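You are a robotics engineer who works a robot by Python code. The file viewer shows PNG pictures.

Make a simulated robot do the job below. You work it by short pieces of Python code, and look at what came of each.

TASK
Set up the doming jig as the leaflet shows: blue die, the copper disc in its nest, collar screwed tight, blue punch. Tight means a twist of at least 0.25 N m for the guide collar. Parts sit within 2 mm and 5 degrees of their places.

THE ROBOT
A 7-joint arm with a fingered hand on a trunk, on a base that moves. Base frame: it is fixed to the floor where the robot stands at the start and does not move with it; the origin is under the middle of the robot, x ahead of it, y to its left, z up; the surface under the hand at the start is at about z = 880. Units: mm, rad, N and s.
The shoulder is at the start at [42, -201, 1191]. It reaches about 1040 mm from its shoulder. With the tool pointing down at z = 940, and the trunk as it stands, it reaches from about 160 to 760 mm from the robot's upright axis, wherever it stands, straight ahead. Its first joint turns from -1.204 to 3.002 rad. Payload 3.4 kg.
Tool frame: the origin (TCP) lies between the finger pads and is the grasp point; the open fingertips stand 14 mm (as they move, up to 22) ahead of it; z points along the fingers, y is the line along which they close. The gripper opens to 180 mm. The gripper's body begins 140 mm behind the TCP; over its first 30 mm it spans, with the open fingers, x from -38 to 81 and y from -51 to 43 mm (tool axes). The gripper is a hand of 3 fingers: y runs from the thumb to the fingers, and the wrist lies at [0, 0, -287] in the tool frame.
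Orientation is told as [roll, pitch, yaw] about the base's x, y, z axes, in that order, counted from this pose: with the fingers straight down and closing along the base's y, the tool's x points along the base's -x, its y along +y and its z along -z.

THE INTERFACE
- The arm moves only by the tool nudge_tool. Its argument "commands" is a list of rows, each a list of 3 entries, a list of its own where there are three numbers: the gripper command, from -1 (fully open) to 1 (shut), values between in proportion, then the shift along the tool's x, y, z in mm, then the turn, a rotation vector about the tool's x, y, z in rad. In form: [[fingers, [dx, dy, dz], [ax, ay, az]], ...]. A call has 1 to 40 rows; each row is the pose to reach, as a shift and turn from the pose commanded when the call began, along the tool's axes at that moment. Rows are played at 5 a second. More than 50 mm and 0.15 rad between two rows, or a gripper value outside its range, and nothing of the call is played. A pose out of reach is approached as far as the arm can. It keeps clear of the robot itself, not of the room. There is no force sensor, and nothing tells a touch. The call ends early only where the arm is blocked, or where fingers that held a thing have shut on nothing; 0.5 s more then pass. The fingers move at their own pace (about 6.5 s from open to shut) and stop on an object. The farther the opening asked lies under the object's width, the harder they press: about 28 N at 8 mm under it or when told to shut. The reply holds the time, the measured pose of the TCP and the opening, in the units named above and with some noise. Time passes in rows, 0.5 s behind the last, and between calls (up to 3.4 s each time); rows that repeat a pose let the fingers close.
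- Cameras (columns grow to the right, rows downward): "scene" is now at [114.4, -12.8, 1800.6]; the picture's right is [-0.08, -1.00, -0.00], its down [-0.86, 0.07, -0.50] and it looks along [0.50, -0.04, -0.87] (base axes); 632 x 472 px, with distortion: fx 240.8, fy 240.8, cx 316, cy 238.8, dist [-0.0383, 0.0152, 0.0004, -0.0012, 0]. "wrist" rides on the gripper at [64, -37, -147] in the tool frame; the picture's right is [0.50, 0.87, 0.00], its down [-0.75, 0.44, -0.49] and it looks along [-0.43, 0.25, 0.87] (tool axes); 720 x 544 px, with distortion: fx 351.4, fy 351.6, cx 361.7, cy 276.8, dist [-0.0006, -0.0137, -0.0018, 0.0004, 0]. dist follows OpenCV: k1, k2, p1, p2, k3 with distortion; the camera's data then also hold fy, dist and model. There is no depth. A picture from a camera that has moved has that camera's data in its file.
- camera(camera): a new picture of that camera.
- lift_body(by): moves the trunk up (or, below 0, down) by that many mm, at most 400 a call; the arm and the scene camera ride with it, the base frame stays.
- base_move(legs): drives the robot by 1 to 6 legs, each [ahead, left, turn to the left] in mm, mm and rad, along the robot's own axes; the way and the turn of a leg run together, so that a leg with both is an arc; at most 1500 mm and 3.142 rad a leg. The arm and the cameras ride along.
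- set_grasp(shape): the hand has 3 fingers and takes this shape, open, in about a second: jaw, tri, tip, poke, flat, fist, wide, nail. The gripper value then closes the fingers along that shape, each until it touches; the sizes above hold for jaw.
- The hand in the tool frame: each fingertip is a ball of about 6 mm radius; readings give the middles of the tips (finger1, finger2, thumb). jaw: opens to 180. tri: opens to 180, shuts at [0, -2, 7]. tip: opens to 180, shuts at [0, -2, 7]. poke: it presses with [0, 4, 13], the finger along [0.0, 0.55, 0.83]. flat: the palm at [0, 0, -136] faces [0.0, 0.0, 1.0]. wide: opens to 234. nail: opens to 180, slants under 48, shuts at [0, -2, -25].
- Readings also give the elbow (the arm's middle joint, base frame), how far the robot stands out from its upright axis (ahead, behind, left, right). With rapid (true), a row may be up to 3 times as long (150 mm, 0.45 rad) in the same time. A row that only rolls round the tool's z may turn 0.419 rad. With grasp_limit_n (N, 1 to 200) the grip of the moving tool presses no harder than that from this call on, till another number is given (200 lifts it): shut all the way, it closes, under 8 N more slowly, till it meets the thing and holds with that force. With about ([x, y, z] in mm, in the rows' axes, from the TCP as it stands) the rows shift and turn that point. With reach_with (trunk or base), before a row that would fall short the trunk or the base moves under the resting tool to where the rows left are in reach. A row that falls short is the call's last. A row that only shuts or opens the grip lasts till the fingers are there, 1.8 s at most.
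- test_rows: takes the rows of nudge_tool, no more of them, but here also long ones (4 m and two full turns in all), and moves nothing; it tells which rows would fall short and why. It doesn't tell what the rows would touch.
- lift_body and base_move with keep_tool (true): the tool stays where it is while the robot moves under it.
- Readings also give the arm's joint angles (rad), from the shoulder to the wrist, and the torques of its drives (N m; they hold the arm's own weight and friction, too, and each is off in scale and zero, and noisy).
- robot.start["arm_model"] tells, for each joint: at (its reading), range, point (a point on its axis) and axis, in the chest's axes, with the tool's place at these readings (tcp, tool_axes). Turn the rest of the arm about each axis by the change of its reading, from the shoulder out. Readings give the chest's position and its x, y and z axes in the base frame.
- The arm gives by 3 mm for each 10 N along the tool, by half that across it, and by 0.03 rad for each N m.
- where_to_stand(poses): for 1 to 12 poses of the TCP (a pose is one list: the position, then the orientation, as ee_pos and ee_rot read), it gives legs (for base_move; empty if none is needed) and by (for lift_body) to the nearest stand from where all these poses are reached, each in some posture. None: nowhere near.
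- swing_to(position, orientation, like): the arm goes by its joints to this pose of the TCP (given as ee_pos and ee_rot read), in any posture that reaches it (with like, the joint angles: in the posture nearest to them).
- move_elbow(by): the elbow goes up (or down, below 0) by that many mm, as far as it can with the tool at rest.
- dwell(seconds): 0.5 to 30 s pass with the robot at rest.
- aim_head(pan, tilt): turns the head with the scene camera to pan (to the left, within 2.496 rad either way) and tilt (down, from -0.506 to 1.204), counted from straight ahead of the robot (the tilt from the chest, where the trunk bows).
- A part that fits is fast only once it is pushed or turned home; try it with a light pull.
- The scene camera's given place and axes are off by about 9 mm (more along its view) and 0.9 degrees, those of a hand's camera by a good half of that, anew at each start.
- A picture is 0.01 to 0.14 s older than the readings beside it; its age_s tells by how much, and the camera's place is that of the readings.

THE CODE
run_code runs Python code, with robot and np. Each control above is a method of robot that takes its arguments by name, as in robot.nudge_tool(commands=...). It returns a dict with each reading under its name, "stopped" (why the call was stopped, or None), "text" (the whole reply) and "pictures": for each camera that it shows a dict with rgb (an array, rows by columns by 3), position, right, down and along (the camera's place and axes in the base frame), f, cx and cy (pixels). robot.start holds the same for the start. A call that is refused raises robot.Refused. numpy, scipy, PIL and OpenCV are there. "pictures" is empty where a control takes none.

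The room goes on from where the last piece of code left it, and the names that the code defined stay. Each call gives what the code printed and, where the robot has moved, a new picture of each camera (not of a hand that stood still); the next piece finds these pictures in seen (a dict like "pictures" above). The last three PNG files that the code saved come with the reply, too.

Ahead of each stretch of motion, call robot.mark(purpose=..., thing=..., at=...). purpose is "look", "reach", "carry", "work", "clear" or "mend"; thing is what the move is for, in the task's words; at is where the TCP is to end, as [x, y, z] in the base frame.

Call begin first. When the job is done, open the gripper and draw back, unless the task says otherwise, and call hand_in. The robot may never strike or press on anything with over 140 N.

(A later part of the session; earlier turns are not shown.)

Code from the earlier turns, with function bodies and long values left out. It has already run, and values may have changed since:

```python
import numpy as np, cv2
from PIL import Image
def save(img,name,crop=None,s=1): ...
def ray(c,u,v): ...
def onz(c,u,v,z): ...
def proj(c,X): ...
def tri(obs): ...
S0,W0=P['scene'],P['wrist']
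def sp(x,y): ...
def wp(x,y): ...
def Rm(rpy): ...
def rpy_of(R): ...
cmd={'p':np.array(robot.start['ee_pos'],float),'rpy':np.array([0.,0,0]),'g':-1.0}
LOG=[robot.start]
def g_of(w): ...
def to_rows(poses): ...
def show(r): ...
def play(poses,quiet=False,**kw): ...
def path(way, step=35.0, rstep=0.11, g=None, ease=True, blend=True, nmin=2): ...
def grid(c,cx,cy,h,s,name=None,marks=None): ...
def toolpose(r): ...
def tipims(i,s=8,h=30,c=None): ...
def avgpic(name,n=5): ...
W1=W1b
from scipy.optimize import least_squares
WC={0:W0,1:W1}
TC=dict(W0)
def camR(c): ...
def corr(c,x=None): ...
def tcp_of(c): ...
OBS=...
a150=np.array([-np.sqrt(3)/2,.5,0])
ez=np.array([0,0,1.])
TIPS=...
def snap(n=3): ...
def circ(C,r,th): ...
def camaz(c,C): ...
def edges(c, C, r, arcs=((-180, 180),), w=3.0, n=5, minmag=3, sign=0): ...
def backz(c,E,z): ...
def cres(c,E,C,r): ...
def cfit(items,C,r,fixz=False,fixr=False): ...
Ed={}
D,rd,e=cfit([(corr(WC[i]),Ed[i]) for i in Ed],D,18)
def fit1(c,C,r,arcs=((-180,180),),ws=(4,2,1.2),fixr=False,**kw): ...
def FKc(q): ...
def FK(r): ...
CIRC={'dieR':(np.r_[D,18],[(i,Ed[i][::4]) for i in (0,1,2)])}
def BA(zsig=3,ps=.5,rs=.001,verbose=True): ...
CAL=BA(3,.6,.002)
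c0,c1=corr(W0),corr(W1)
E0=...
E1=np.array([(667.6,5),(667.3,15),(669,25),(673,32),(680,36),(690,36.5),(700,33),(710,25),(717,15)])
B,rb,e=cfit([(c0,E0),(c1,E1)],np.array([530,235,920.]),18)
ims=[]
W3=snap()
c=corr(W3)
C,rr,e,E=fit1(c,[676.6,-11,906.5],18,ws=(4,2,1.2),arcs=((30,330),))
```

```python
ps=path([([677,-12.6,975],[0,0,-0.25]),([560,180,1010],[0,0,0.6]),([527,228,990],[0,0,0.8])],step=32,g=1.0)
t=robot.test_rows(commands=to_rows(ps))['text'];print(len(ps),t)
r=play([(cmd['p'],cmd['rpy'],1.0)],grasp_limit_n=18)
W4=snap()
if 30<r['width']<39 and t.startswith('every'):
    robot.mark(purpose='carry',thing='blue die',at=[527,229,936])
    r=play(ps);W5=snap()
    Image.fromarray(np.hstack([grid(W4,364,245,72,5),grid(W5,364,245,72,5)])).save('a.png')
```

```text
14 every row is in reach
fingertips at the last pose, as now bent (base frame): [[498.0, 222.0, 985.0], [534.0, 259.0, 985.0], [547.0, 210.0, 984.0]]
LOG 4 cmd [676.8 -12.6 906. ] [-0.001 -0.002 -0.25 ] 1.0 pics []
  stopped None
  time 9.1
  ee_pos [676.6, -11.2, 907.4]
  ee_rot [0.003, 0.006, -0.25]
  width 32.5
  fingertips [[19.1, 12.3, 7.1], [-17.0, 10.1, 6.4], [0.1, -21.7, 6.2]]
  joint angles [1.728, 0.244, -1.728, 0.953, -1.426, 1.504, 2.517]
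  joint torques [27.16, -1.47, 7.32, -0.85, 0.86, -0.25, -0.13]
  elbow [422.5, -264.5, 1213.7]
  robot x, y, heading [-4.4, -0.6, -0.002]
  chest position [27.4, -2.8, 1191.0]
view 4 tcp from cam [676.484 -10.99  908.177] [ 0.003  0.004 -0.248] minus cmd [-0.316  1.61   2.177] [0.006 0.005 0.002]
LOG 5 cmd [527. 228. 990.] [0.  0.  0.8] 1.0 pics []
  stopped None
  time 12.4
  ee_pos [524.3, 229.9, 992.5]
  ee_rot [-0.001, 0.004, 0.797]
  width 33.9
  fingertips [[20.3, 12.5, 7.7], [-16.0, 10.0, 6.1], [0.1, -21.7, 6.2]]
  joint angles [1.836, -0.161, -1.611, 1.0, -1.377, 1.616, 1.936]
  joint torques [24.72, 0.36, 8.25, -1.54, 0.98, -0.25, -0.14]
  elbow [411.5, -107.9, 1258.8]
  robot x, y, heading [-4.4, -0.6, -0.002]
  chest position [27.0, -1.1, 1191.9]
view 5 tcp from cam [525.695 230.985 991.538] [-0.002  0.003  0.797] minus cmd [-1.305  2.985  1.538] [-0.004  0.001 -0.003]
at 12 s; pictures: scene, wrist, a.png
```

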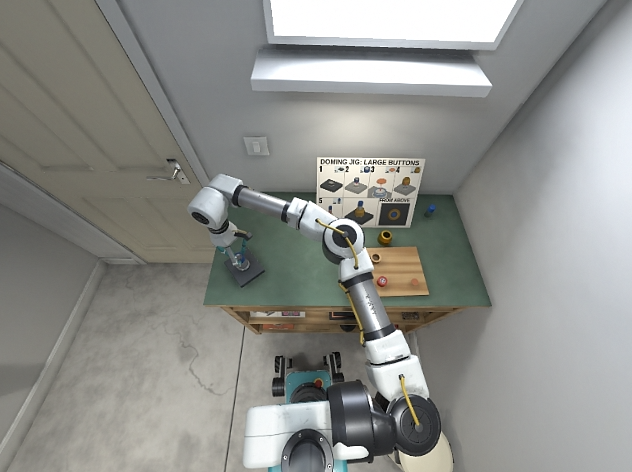

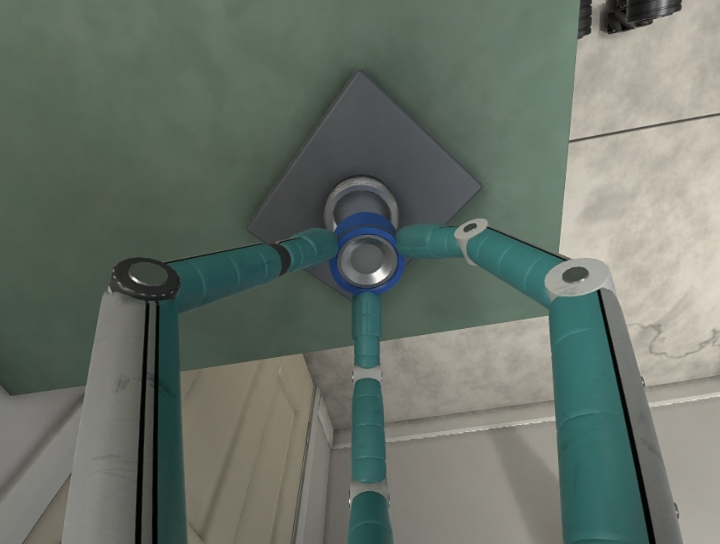

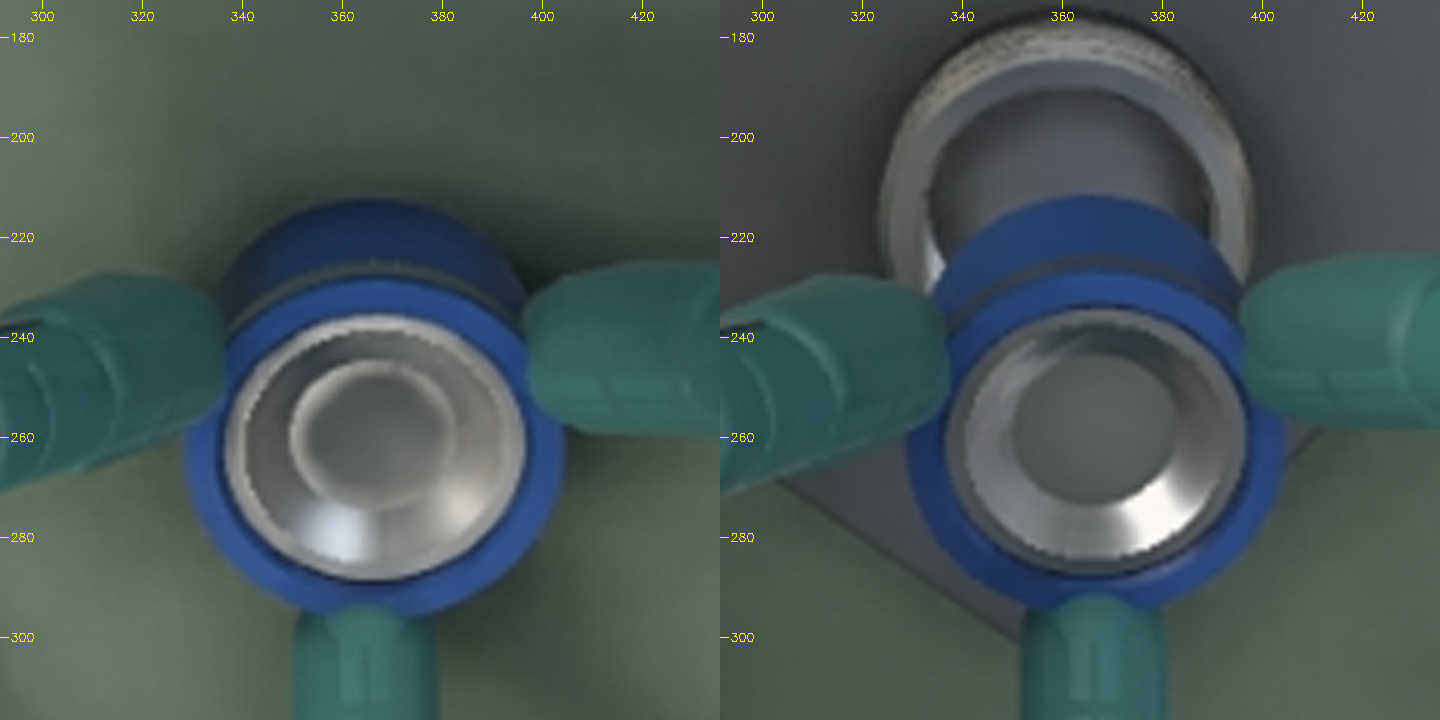

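```python
S5=avgpic('scene',4)
c=corr(W5)
print(proj(c,[611.7,225.2,899.6]), onz(corr(W0),540,277.5,899.6),onz(corr(W0),604.2,346.3,899.6),onz(c,359,69,899.6),onz(c,482,187,899.6),onz(c,247,229,899.6))
Image.fromarray(np.hstack([grid(W5,*a,15,12) for a in [(247,229),(359,69),(482,187)]]+[grid(W0,538,275,15,12)])).save('b.png')
Bc=onz(c,360.7,217,921)
Bi,ri,e,Ei=fit1(c,Bc,19.2,arcs=((-85,85),),ws=(2,1.5,1.2),sign=1);print('inner',Bi,ri,e,len(Ei))
Bo,ro,e,Eo=fit1(c,Bc,23,arcs=((-50,50),),ws=(2,1.5,1.2),sign=1);print('outer top',Bo,ro,e,len(Eo))
print(cfit([(corr(W0),E0),(corr(W1),E1),(c,Ei)],Bi,19))
def toolcam(W):
    t=corr(TC);t['rgb']=W['rgb']
    F=np.diag([1.,-1,-1])  # z-up tool frame
    for k in ('position','right','down','along'): t[k]=F@t[k]
    return t
p5,R5=tcp_of(W5)
zt=p5[2]-2.3
Dh,rh,e,Eh=fit1(c,[p5[0],p5[1],zt],17.9,arcs=((-40,40),(85,155),(205,275)),ws=(3,1.5,1.2));print('die in hand',Dh,rh,e,Dh-p5)
grid(W5,364,235,70,9,'a.png',marks=np.vstack([Ei,Eo,Eh]));
save(S5['rgb'],'c.png',(305,150,465,305),7)
```

```text
[[244.506 226.682]] [508.533 147.625 899.6  ] [546.937 312.269 899.6  ] [507.984 151.648 899.6  ] [444.538 238.939 899.6  ] [610.682 227.281 899.6  ]
inner [527.593 232.973 921.   ] 19.037743501061907 0.18072569577750217 32
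outer top [528.217 234.591 921.   ] 25.74165403397599 0.12384331441099307 5
(array([527.759, 233.594, 917.762]), np.float64(18.94051534924297), 0.33131208076576013)
die in hand [524.65  230.778 989.238] 17.96508684626539 0.11338915740024186 [-1.045 -0.207 -2.3  ]
at 12 s; pictures: b.png, a.png, c.png
```

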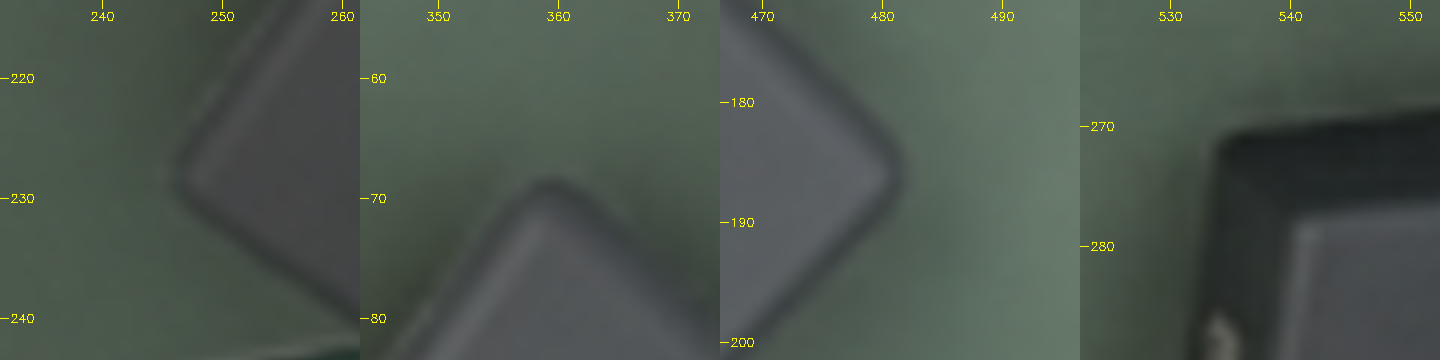

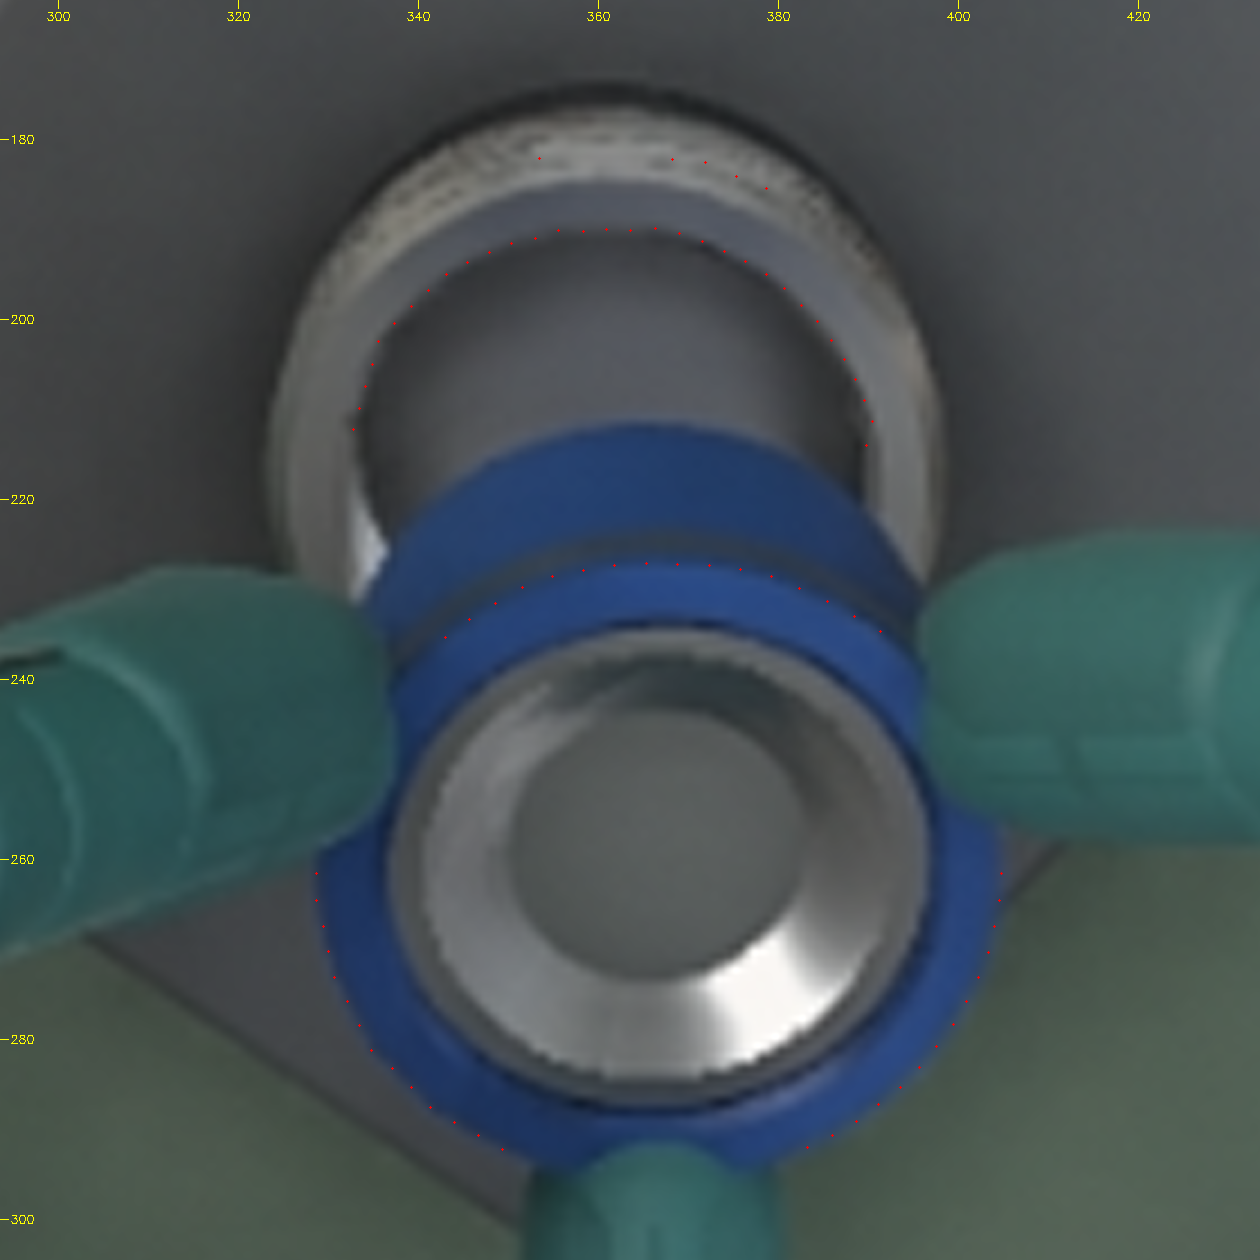

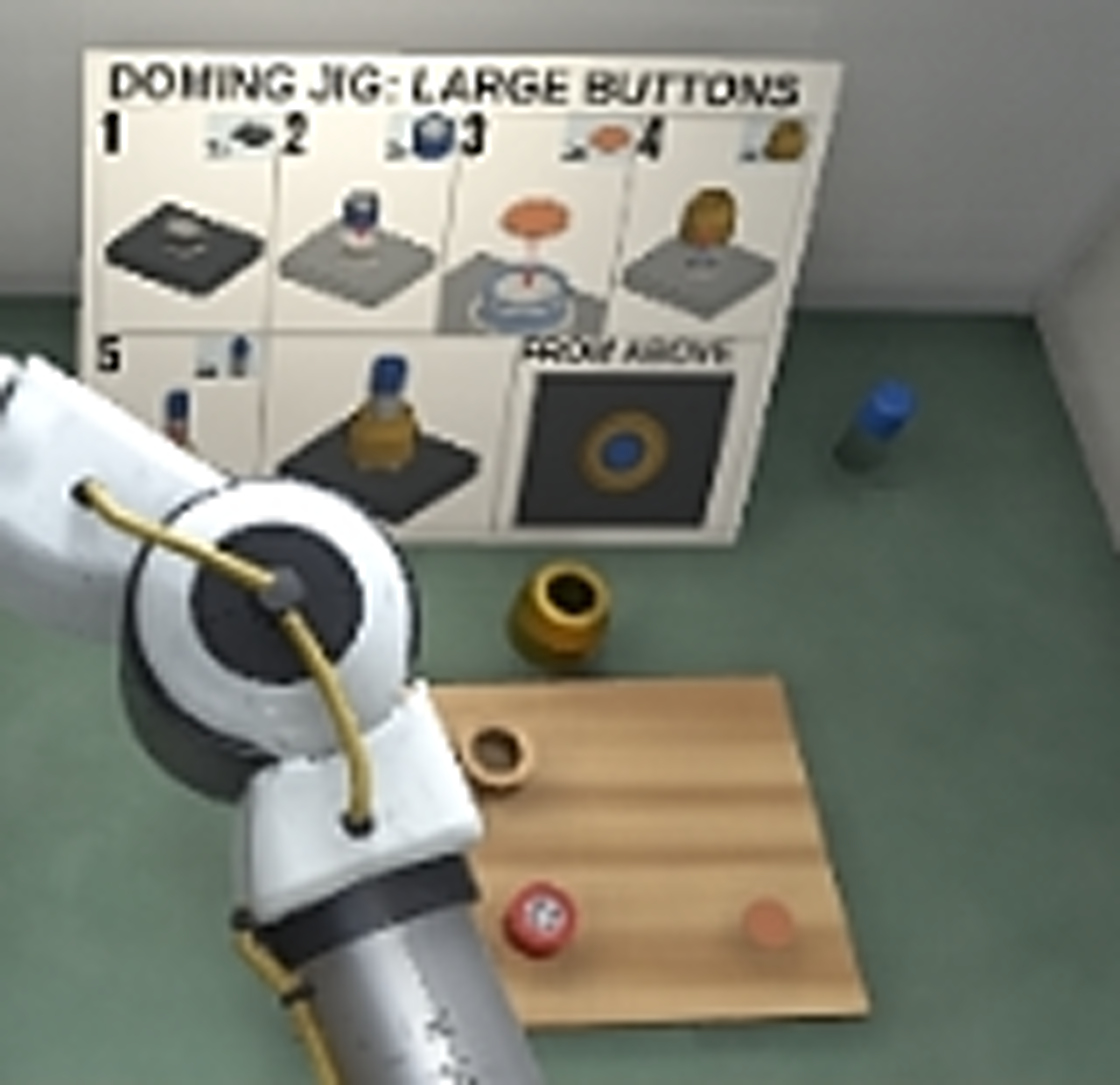

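```python
OBS['jigT']=[(0,529.0,353.6),(1,622.7,132.4),(5,245.4,228.3)]
OBS['jigN']=[(0,540.3,277.8),(5,359.3,69.5)]
CIRC['dieR'][1].append((3,Ed[3][::4]))
CIRC['bossIn']=(np.r_[527.7,233.5,918,19],[(0,E0[[0,1,6,7,8,9,10]]),(1,E1[:5]),(5,Ei[::2])])
CAL=BA(3,.6,.0015)
c=corr(W5)
for z in (916,918,920): print(fit1(c,onz(c,361.5,217,z),19.2,arcs=((-75,75),),ws=(2,1.5,1.2),sign=1)[:3], fit1(c,onz(c,361.5,217,z),23,arcs=((-45,45),),ws=(2,1.5,1.2),sign=-1,fixr=True)[:3])
Dh,rh,e,Eh=fit1(c,[p5[0],p5[1],zt],17.9,arcs=((-40,40),(85,155),(205,275)),ws=(3,1.5,1.2));print('die in hand',Dh,rh,e,Dh-p5)
for W in (W3,W4,W5):
    c=corr(W);p,R=tcp_of(W)
    a=fit1(c,p-[0,0,1.7],17.9,arcs=((-40,40),(85,155),(205,275)),ws=(3,1.5,1.2))
    b=fit1(c,a[0]-[0,0,23],17.9,arcs=((-50,50),),ws=(3,1.5,1.2),fixr=True)
    print(a[0]-p,a[1],b[0]-a[0])
```

```text
cal [-2.16  -2.742  0.707] [3.319 4.884 4.473] -1.931054556221797 +- [0.493 1.136 1.907 0.002 0.002 0.002 2.151] cost 20.3651742093699
die [676.286 -10.933 905.655] [0.776 0.484 2.493]
board [ 589.871 -170.485  888.505] [0.757 0.633 2.447]
jigT [611.599 225.732 899.277] [0.76  0.963 2.503]
jigB [611.156 223.881 880.952] [0.813 1.515 2.977]
dieR [676.293 -10.916 905.647  17.932] [0.707 0.463 2.357 0.101]
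bossIn [527.501 232.176 920.403  18.972] [0.618 0.943 2.472 0.226]
 view 0 [-0.129  0.082  0.198] [ 0.341  0.247 -0.28 ]
 view 1 [0.055 0.602 0.209] [ 0.348  0.156 -0.416]
 view 2 [-0.177 -0.627 -0.574] [ 0.154  0.21  -0.167]
 view 3 [0.129 0.343 0.224] [ 0.421 -0.234  0.138]
 view 5 [ 0.122 -0.4   -0.06 ] [-0.591 -0.452  0.929]
(array([527.954, 234.679, 916.   ]), 19.73348458951971, 0.14045563588681104) (array([527.614, 231.996, 916.   ]), 23.0, 0.18164401480731818)
(array([527.787, 233.99 , 918.   ]), 19.557261256333057, 0.14042064515081018) (array([527.313, 231.538, 918.   ]), 23.0, 0.21385238860818173)
(array([527.611, 233.287, 920.   ]), 19.377955750049892, 0.1611130264121561) (array([527.195, 231.083, 920.   ]), 23.0, 0.18691524091730147)
die in hand [524.548 230.599 989.238] 17.96823078992368 0.10327935699571636 [-1.147 -0.386 -2.3  ]
[-0.719 -0.71  -1.7  ] 17.803687199140736 [  0.192   0.001 -23.   ]
[-0.471  0.836 -1.7  ] 17.81701458860103 [  0.222  -0.068 -23.   ]
[-1.211 -0.679 -1.7  ] 17.891823446307374 [  0.455   0.43  -23.   ]
at 12 s; pictures: none, as the robot has not moved
```

```python
r=play(path([([529.6,229.7,950],[0.002,0,0.8])],step=12))
W6=snap();c=corr(W6);p,R=tcp_of(W6)
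a=fit1(c,p-[1,.3,2.6],17.9,arcs=((-40,40),(85,155),(205,275)),ws=(3,1.5,1.2))
b=fit1(c,a[0]-[0,0,23],17.9,arcs=((-50,50),),ws=(3,1.5,1.2),fixr=True)
print('die top',a[:3],'bottom',b[:3])
Bo=fit1(c,[527.2,231,920.4],23,arcs=((-45,45),),ws=(2,1.5,1.2),sign=-1,fixr=True);print(Bo[:3])
grid(W6,364,240,60,11,'a.png',marks=np.vstack([a[3],b[3],Bo[3]]));
```

```text
LOG 6 cmd [529.6 229.7 950. ] [0.002 0.    0.8  ] 1.0 pics []
  stopped None
  time 14.0
  ee_pos [529.2, 232.2, 951.6]
  ee_rot [0.001, 0.002, 0.797]
  width 33.9
  fingertips [[18.7, 11.5, 6.3], [-16.0, 10.0, 6.1], [0.1, -21.7, 6.2]]
  joint angles [1.782, -0.168, -1.644, 0.991, -1.408, 1.566, 1.929]
  joint torques [25.36, -0.35, 7.74, -1.13, 0.93, -0.32, -0.01]
  elbow [412.3, -106.1, 1239.2]
  robot x, y, heading [-4.4, -0.6, -0.002]
  chest position [27.1, -1.2, 1191.9]
view 6 tcp from cam [530.52  232.697 952.523] [-0.002  0.003  0.798] minus cmd [0.92  2.997 2.523] [-0.005 -0.    -0.002]
die top (array([529.715, 232.527, 949.923]), 17.96897051154777, 0.11056410892462251) bottom (array([530.093, 232.634, 926.923]), 17.9, 0.09101495985308686)
(array([526.882, 231.876, 920.4  ]), 23.0, 0.13835273233913334)
at 14 s; pictures: scene, wrist, a.png
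```

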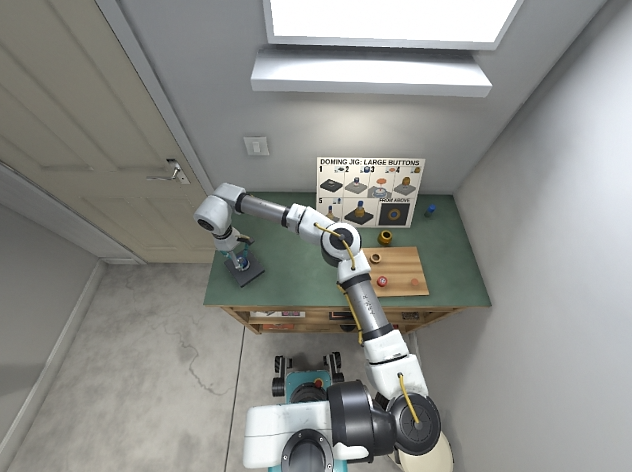

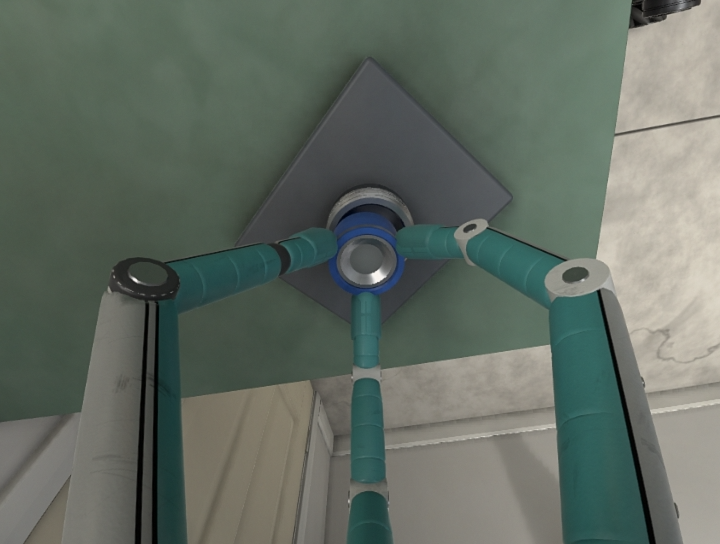

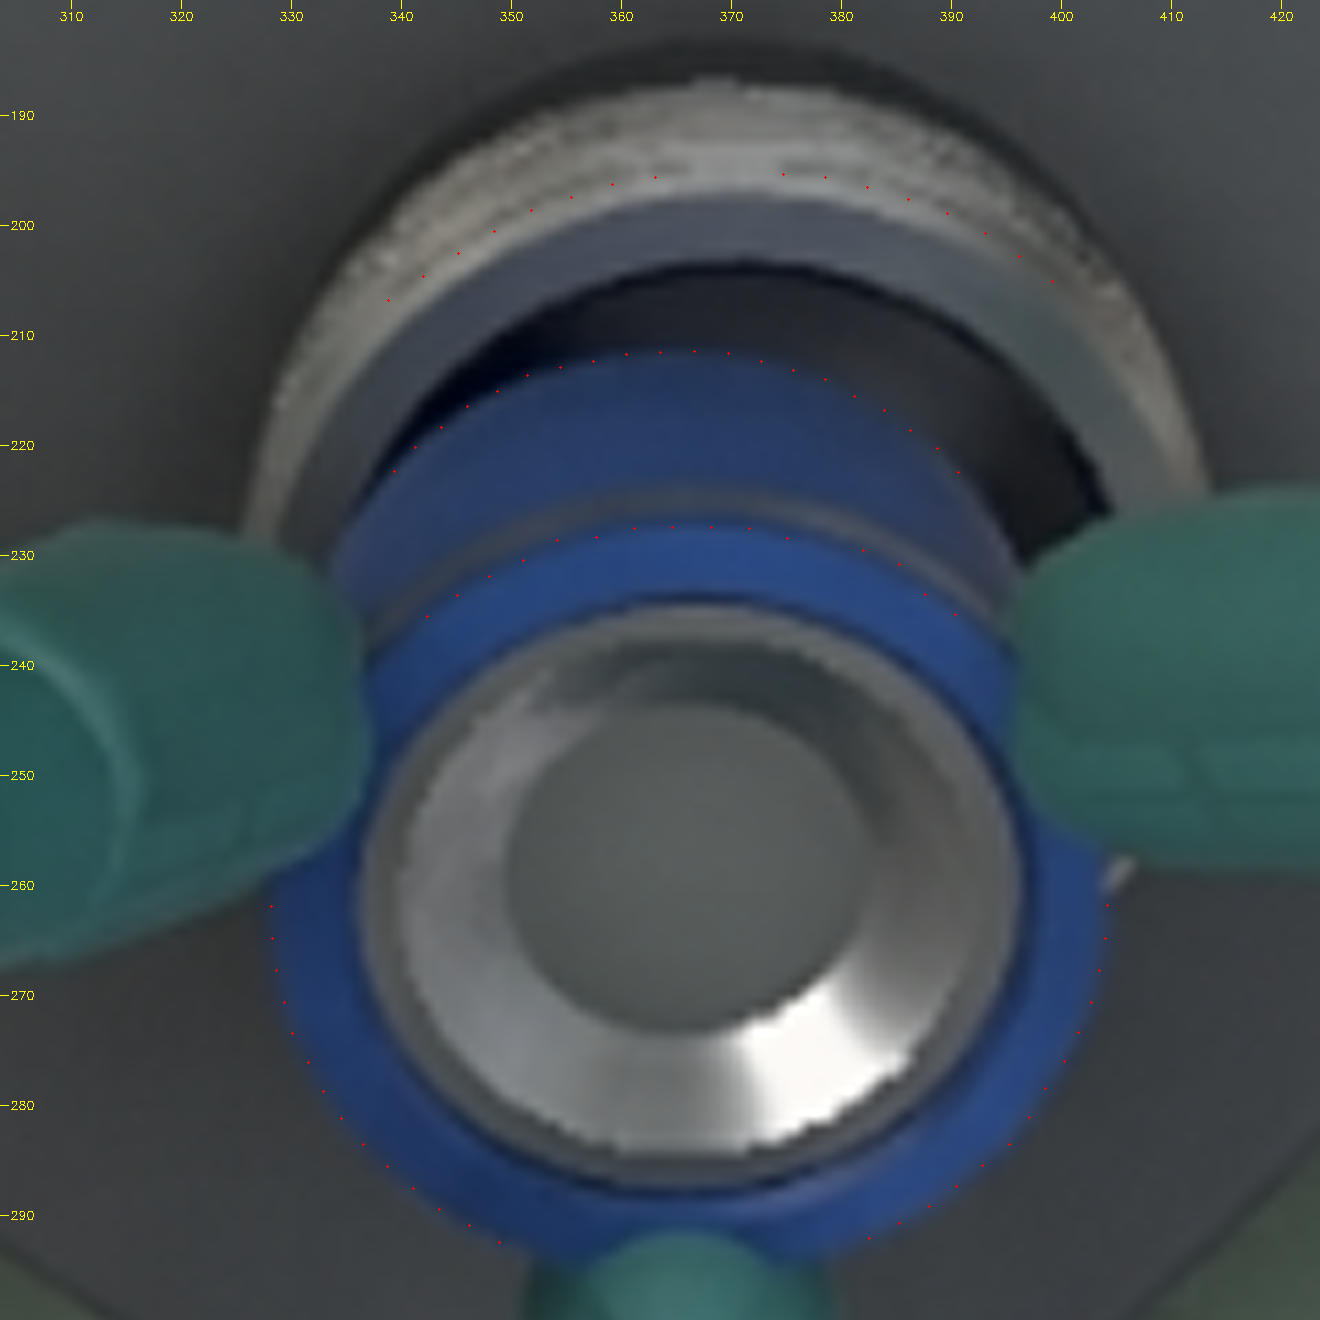

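```python
for W in (W5,W6):
    c=corr(W)
    for fr in (True,False):
        Bi=fit1(c,[527.4,232.6,920.4],19.3,arcs=((-55,55),),ws=(2.5,1.5,1.2),sign=1,fixr=fr)
        Bo=fit1(c,Bi[0],22.7,arcs=((-60,60),),ws=(1.5,1.5,1.2),sign=1,fixr=fr)
        print(Bi[:3],Bo[:3])
c=corr(W5)
print('thread silhouette',[onz(c,u,216,918.5) for u in (323.3,398.7)])
print('plate centre',(onz(c,245.4,228.3,899.3)+onz(c,482.5,186.2,899.3))/2)
```

```text
(array([527.67 , 233.061, 920.4  ]), 19.3, 0.09591350354422395) (array([527.674, 233.263, 920.4  ]), 22.7, 0.08815062571279884)
(array([527.787, 233.474, 920.4  ]), 19.67626635155088, 0.09302420041094618) (array([527.685, 233.222, 920.4  ]), 22.662658638463025, 0.0567869937131395)
(array([526.887, 232.515, 920.4  ]), 19.3, 0.17674673554952153) (array([527.015, 232.706, 920.4  ]), 22.7, 0.09947574973763516)
(array([527.09 , 233.165, 920.4  ]), 19.901351154254755, 0.0780743653261114) (array([527.074, 233.042, 920.4  ]), 23.003103215378054, 0.09385873844402698)
thread silhouette [array([550.9  , 225.391, 918.5  ]), array([503.527, 237.674, 918.5  ])]
plate centre [527.618 232.255 899.3  ]
at 14 s; pictures: none, as the robot has not moved
```

```python
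def meas_die(W):
    c=corr(W);p,R=tcp_of(W)
    a=fit1(c,p-[1,.3,2.6],17.9,arcs=((-40,40),(85,155),(205,275)),ws=(3,1.5,1.2))
    Bo=fit1(c,[527.2,232.7,920.4],22.7,arcs=((-50,50),),ws=(2,1.5,1.2),sign=1,fixr=True)
    print('die top',a[:3],'boss',Bo[:3],'boss-die',Bo[0]-a[0])
    grid(W,364,245,60,9,'a.png',marks=np.vstack([a[3],Bo[3]]));return Bo[0]-a[0]
r=play([(np.array([527.6,229.5,948.5]),cmd['rpy'],1.0),(np.array([527.0,229.4,945.5]),cmd['rpy'],1.0)])
W7=snap();meas_die(W7)
```

```text
LOG 7 cmd [527.  229.4 945.5] [0.002 0.    0.8  ] 1.0 pics []
  stopped None
  time 14.8
  ee_pos [527.3, 232.2, 950.3]
  ee_rot [-0.002, -0.001, 0.797]
  width 33.9
  fingertips [[18.9, 10.6, 6.8], [-16.0, 10.0, 6.1], [0.1, -21.7, 6.2]]
  joint angles [1.78, -0.162, -1.646, 1.007, -1.412, 1.559, 1.939]
  joint torques [22.1, -0.18, 5.96, -0.3, 0.97, 0.01, -0.01]
  elbow [414.0, -107.4, 1238.2]
  robot x, y, heading [-4.3, -0.6, -0.002]
  chest position [26.6, -1.5, 1192.0]
view 7 tcp from cam [528.282 232.708 949.352] [-0.003 -0.004  0.796] minus cmd [1.282 3.308 3.852] [-0.    -0.006 -0.004]
die top (array([527.561, 232.52 , 946.752]), 18.224248955960697, 0.36649590703983836) boss (array([526.871, 233.326, 920.4  ]), 22.7, 0.09431792626520241) boss-die [ -0.69    0.806 -26.352]
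at 15 s; pictures: scene, wrist, a.png
```

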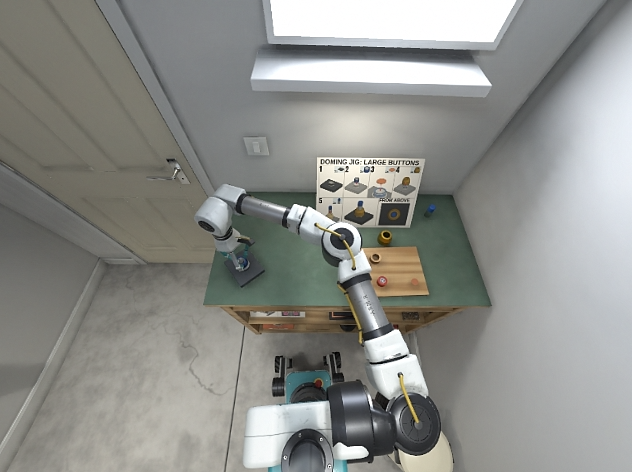

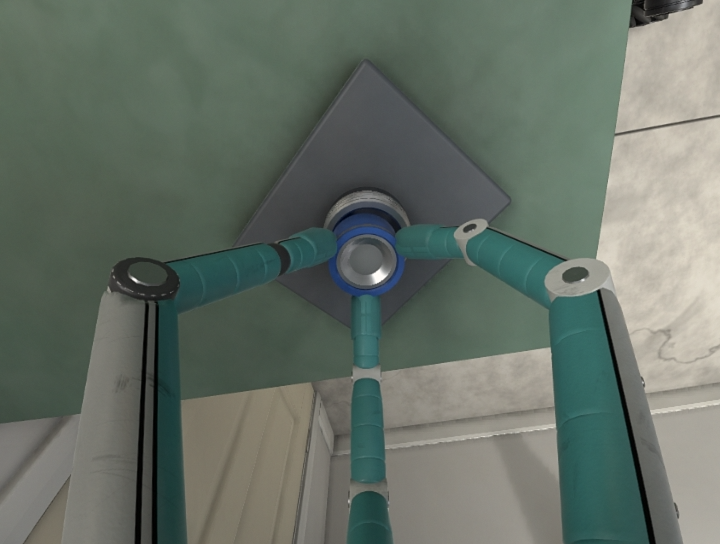

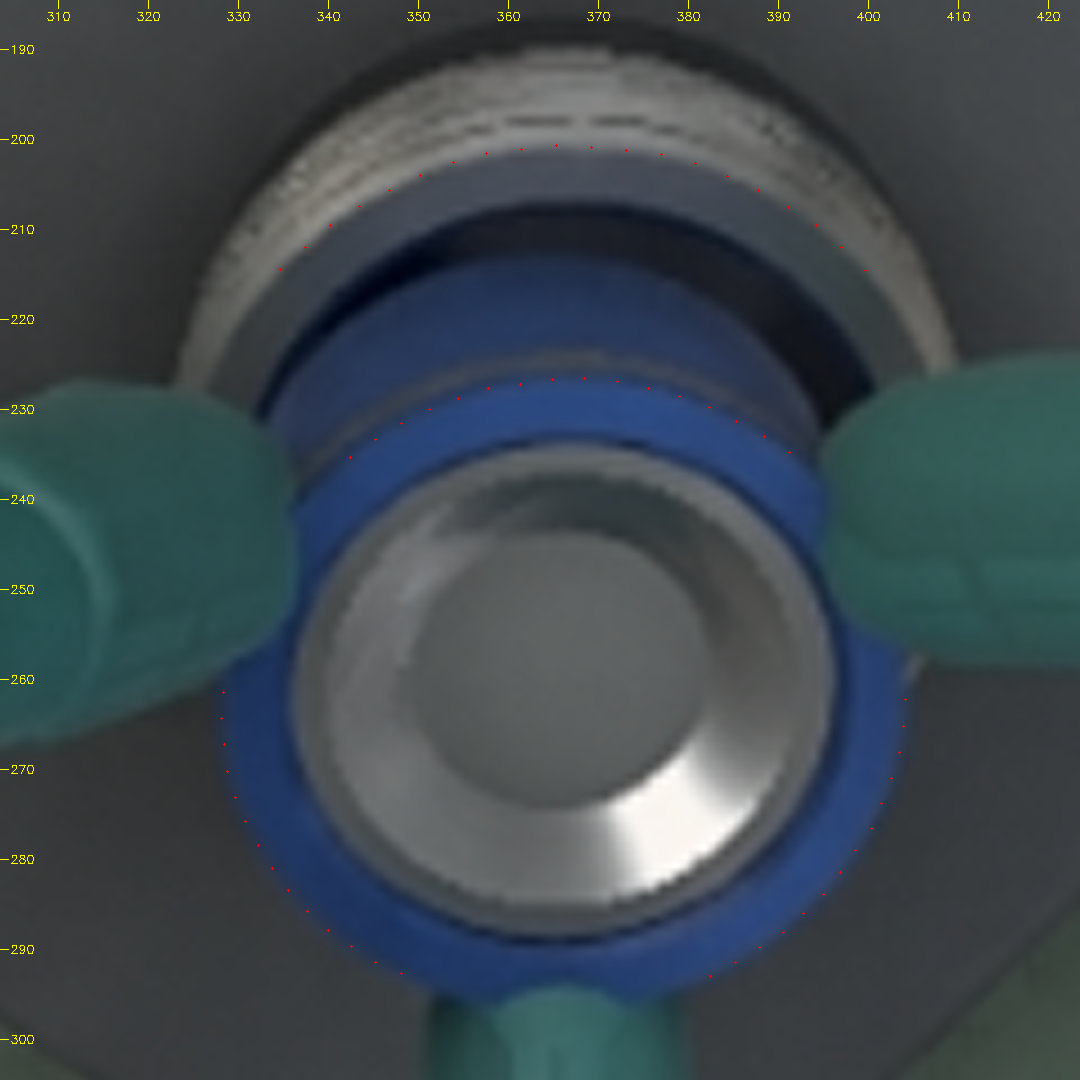

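```python
def cfit3(c,E,C,r):
    K=np.array([[c['f'],0,c['cx']],[0,c['fy'],c['cy']],[0,0,1]])
    p=cv2.undistortPoints(np.array(E,float).reshape(-1,1,2),K,np.array(c['dist']))[:,0]
    d=np.outer(p[:,0],c['right'])+np.outer(p[:,1],c['down'])+c['along'];o=c['position']
    def f(x):
        n=np.array([x[3],x[4],1.]);X=o+d*(((x[:3]-o)@n)/(d@n))[:,None];return np.linalg.norm(X-x[:3],axis=1)-r
    s=least_squares(f,np.r_[C,0,0],loss='soft_l1',f_scale=.1,x_scale=[1,1,1,.05,.05]);return s.x,np.median(np.abs(s.fun))
def wrench(r,ref):
    p,R,ax,pt=FK(r);J=np.vstack([np.cross(ax,(p-pt)/1000).T,ax.T])
    dt=np.array(r['joint torques'])-np.array(ref['joint torques'])
    w=1/np.array([.4,.4,.25,.25,.08,.08,.06])
    A=J[[0,1,2,5]].T
    return np.linalg.lstsq(A*w[:,None],-dt*w,rcond=None)[0]
print('force on tool',wrench(LOG[7],LOG[6]))
for W in (W3,W4,W5,W6,W7):
    c=corr(W);p,R=tcp_of(W)
    a=fit1(c,p-[0,0,2.6],17.9,arcs=((-40,40),(85,155),(205,275)),ws=(3,1.5,1.5))
    x,e=cfit3(c,a[3],a[0],17.95);print(x[:3]-p,x[3:],e)
for W,z in ((W6,924),(W7,921.2)):
    c=corr(W)
    b=fit1(c,[529,233,z],17.95,arcs=((-55,55),),ws=(3,1.5,1.2),fixr=True)
    Bo=fit1(c,[527.2,232.7,920.4],22.7,arcs=((-50,50),),ws=(2,1.5,1.2),sign=1,fixr=True)
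    print(b[:3],Bo[0]-b[0])
```

```text
force on tool [1.555 0.688 5.21  0.016]
[-0.115 -0.493 -2.965] [-0.003  0.006] 0.029727458175980104
[-0.034  1.008 -2.616] [0.003 0.007] 0.035858066041173586
[-1.17  -0.122 -2.769] [-0.021 -0.013] 0.04392849608608884
[-0.916 -0.153 -2.615] [-0.024 -0.003] 0.03761961725156304
[-0.93  -0.254 -2.286] [-0.059 -0.043] 0.026585255787104245
(array([530.267, 233.604, 924.   ]), 17.95, 0.10014593978269895) [-3.262 -0.879 -3.6  ]
(array([529.671, 233.166, 921.2  ]), 17.95, 0.38131156779708153) [-2.8   0.16 -0.8 ]
at 15 s; pictures: none, as the robot has not moved
```

```python
def meas_die(W,H=27,zb=921.3):
    c=corr(W);p,R=tcp_of(W)
    a=fit1(c,p-[1,.3,2.6],17.9,arcs=((-40,40),(85,155),(205,275)),ws=(3,1.5,1.5))
    x,e=cfit3(c,a[3],a[0],17.95);bot=x[:3]-H*np.array([x[3],x[4],1])
    Bo=fit1(c,[527.2,232.7,zb],22.7,arcs=((-50,50),),ws=(2,1.5,1.2),sign=1,fixr=True)
    print('die top',x[:3],'rel tcp',x[:3]-p,'tilt',x[3:],e,'\nboss',Bo[:3],'boss-foot',Bo[0]-bot,'boss-top',Bo[0]-x[:3])
    grid(W,364,245,60,9,'a.png',marks=np.vstack([a[3],Bo[3]]))
robot.mark(purpose='mend',thing='blue die',at=[527,232,951])
r=play([(np.array([527.0,229.4,948.5]),np.array([0,0.008,0.8]),1.0),(np.array([526.6,229.4,949.8]),np.array([-0.012,0.03,0.8]),1.0)])
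W8=snap();meas_die(W8);print(wrench(r,LOG[6]))
```

```text
LOG 8 cmd [526.6 229.4 949.8] [-0.012  0.03   0.8  ] 1.0 pics []
  stopped None
  time 15.8
  ee_pos [526.8, 231.6, 951.5]
  ee_rot [-0.008, 0.026, 0.796]
  width 33.7
  fingertips [[18.9, 10.6, 6.8], [-16.0, 10.0, 6.1], [0.1, -21.7, 6.2]]
  joint angles [1.784, -0.187, -1.651, 0.969, -1.401, 1.588, 1.923]
  joint torques [26.31, -0.17, 7.82, -1.71, 1.05, 0.01, -0.07]
  elbow [409.4, -99.0, 1238.4]
  robot x, y, heading [-4.4, -0.6, -0.002]
  chest position [27.1, -1.3, 1191.9]
view 8 tcp from cam [526.147 232.496 951.9  ] [-0.008  0.024  0.796] minus cmd [-0.453  3.096  2.1  ] [ 0.007 -0.001 -0.004]
die top [525.28  232.3   949.116] rel tcp [-0.866 -0.196 -2.785] tilt [-0.013  0.013] 0.033031130512350515 
boss (array([525.793, 233.108, 921.3  ]), 22.7, 0.07989265909280314) boss-foot [ 0.16   1.169 -0.816] boss-top [  0.512   0.808 -27.816]
[ 0.234  1.076 -1.879 -0.035]
at 16 s; pictures: scene, wrist, a.png
```

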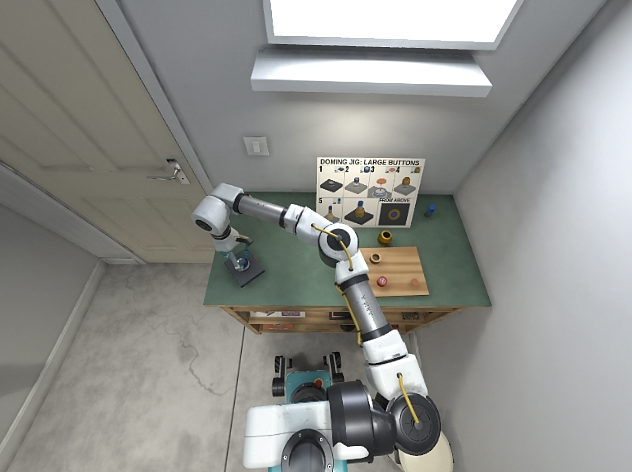

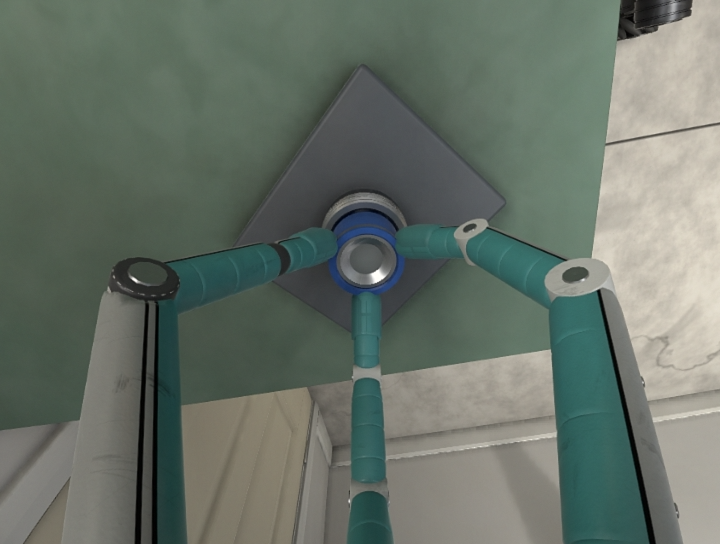

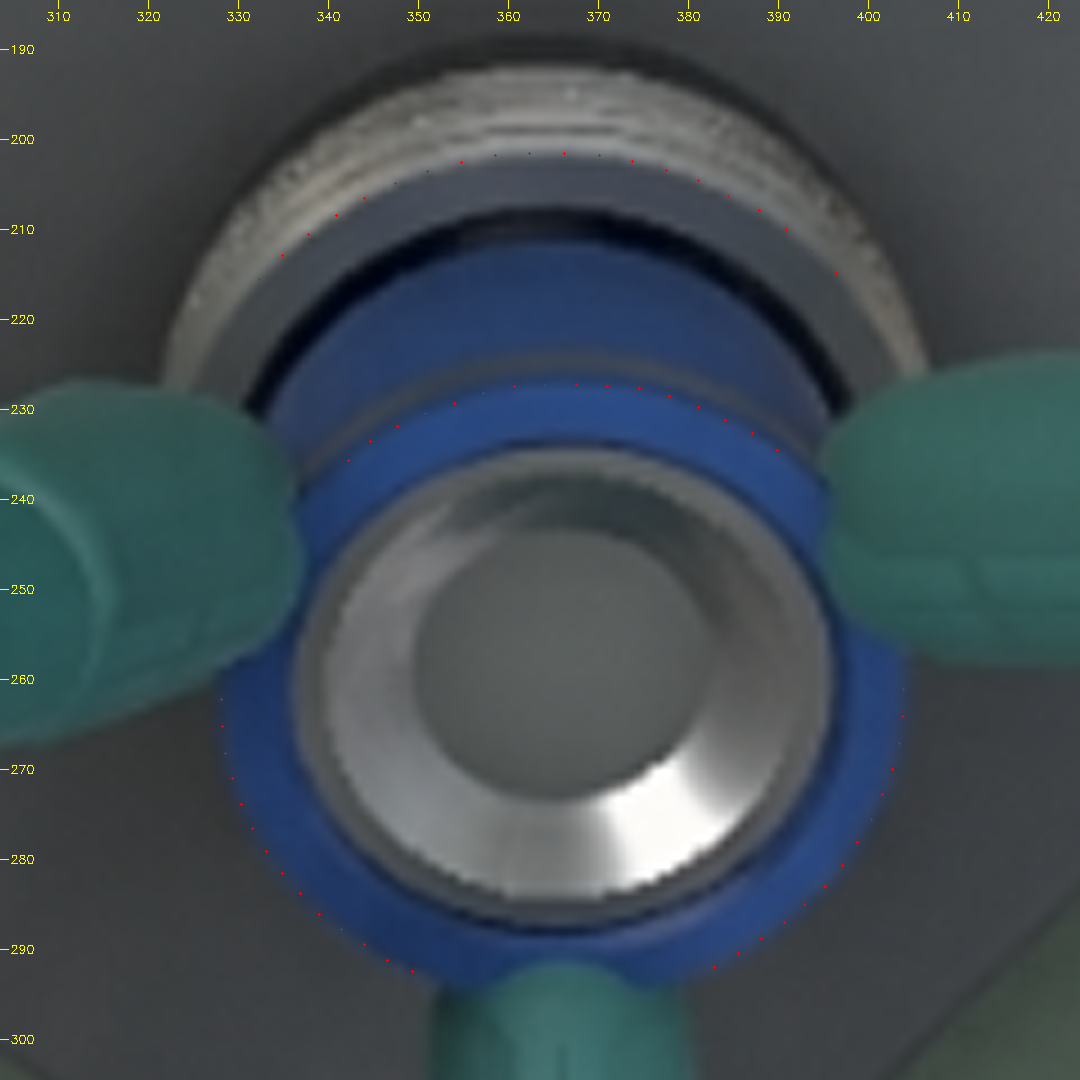

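```python
robot.mark(purpose='carry',thing='blue die',at=[527,232,939])
r=play([(cmd['p']+[0,0.2,-d],cmd['rpy'],1.0) for d in (2.5,5,8,11)])
W9=snap();meas_die(W9);print(wrench(r,LOG[6]))
```

```text
LOG 9 cmd [526.6 229.6 938.8] [-0.012  0.03   0.8  ] 1.0 pics []
  stopped None
  time 17.1
  ee_pos [526.2, 231.6, 939.6]
  ee_rot [-0.01, 0.026, 0.796]
  width 33.8
  fingertips [[18.9, 10.6, 6.8], [-16.0, 10.0, 6.1], [0.0, -22.0, 6.1]]
  joint angles [1.77, -0.185, -1.66, 0.974, -1.41, 1.576, 1.927]
  joint torques [24.59, 0.7, 7.76, -0.58, 1.04, -0.2, -0.01]
  elbow [412.1, -100.1, 1233.3]
  robot x, y, heading [-4.4, -0.6, -0.002]
  chest position [27.1, -1.2, 1191.9]
view 9 tcp from cam [526.717 231.12  940.114] [-0.011  0.026  0.795] minus cmd [0.117 1.52  1.314] [ 0.004 -0.002 -0.005]
die top [525.833 230.492 938.027] rel tcp [-0.883 -0.629 -2.087] tilt [-0.027  0.028] 0.09172855422977477 
boss (array([526.176, 231.355, 921.3  ]), 22.7, 0.056562162838349375) boss-foot [-0.396  1.609 10.273] boss-top [  0.343   0.864 -16.727]
[0.593 0.349 0.392 0.005]
at 17 s; pictures: scene, wrist, a.png
```

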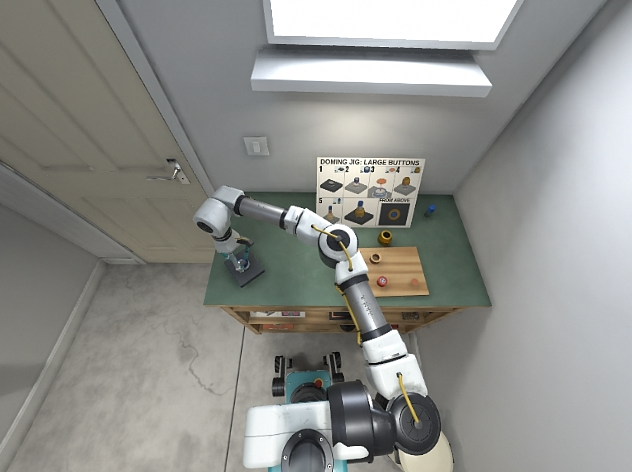

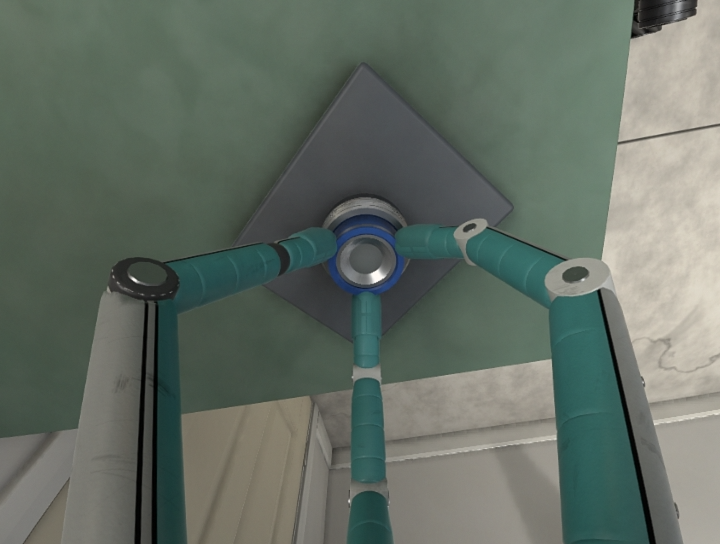

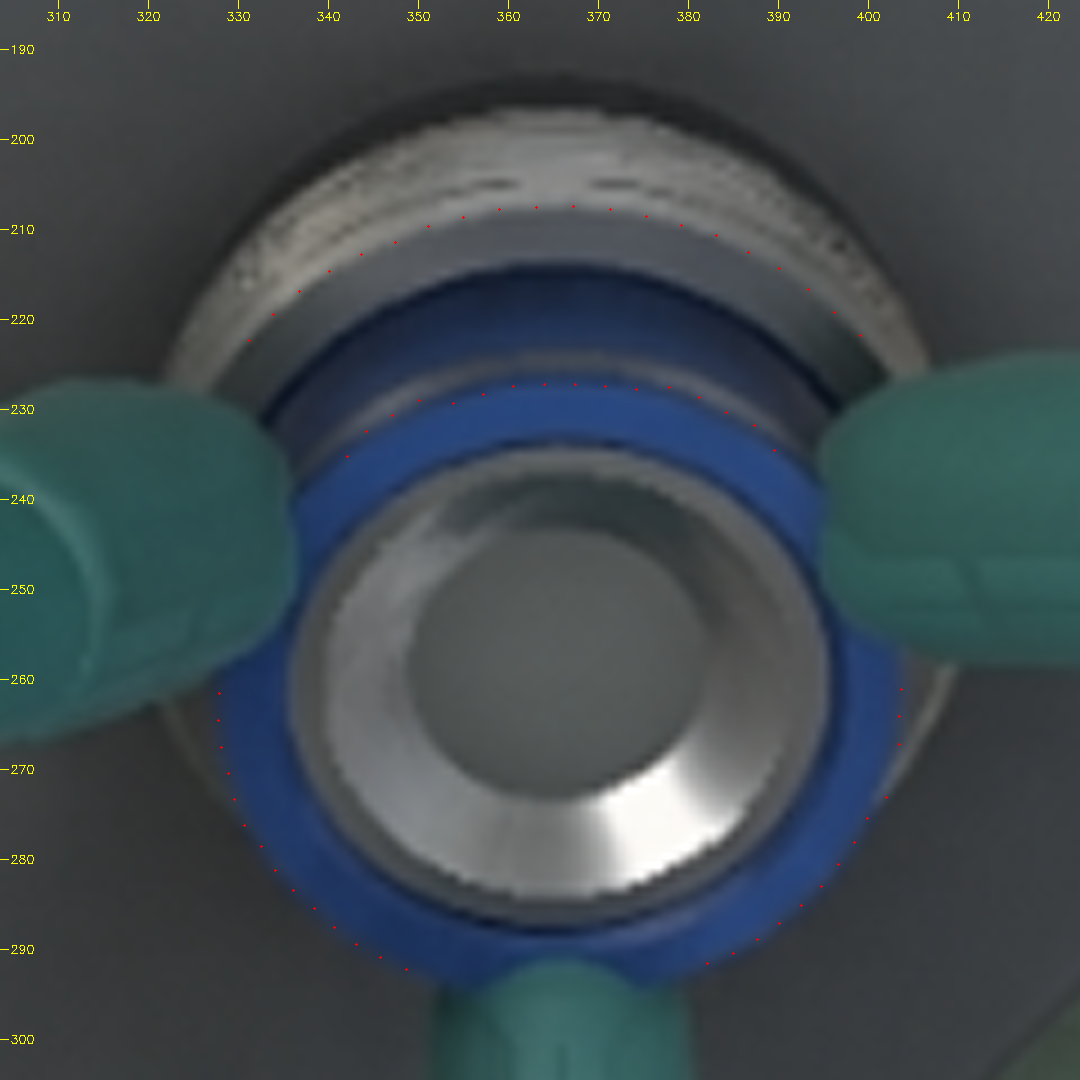

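```python
r=play([(cmd['p']+[0,0,-d],cmd['rpy'],1.0) for d in (2,3.8)])
W10=snap();meas_die(W10);print(wrench(r,LOG[6]),wrench(r,LOG[9]))
```

```text
LOG 10 cmd [526.6 229.6 935. ] [-0.012  0.03   0.8  ] 1.0 pics []
  stopped None
  time 17.8
  ee_pos [525.4, 232.0, 939.3]
  ee_rot [-0.01, 0.025, 0.797]
  width 34.3
  fingertips [[18.3, 11.4, 6.0], [-16.0, 10.0, 6.1], [0.0, -22.0, 6.1]]
  joint angles [1.768, -0.183, -1.662, 0.977, -1.412, 1.571, 1.929]
  joint torques [23.05, 0.12, 7.5, -0.52, 1.03, -0.08, -0.02]
  elbow [411.6, -102.2, 1234.0]
  robot x, y, heading [-4.3, -0.6, -0.002]
  chest position [26.9, -1.3, 1192.0]
view 10 tcp from cam [525.516 231.996 939.974] [-0.009  0.024  0.797] minus cmd [-1.084  2.396  4.974] [ 0.006 -0.002 -0.003]
die top [525.085 231.425 937.87 ] rel tcp [-0.431 -0.572 -2.104] tilt [-0.003  0.003] 0.09017225669388118 
boss (array([525.889, 232.662, 921.3  ]), 22.7, 0.18614685112137852) boss-foot [ 0.731  1.308 10.43 ] boss-top [  0.804   1.237 -16.57 ]
[1.179 0.467 2.202 0.   ] [ 0.586  0.118  1.812 -0.005]
at 18 s; pictures: scene, wrist, a.png
```

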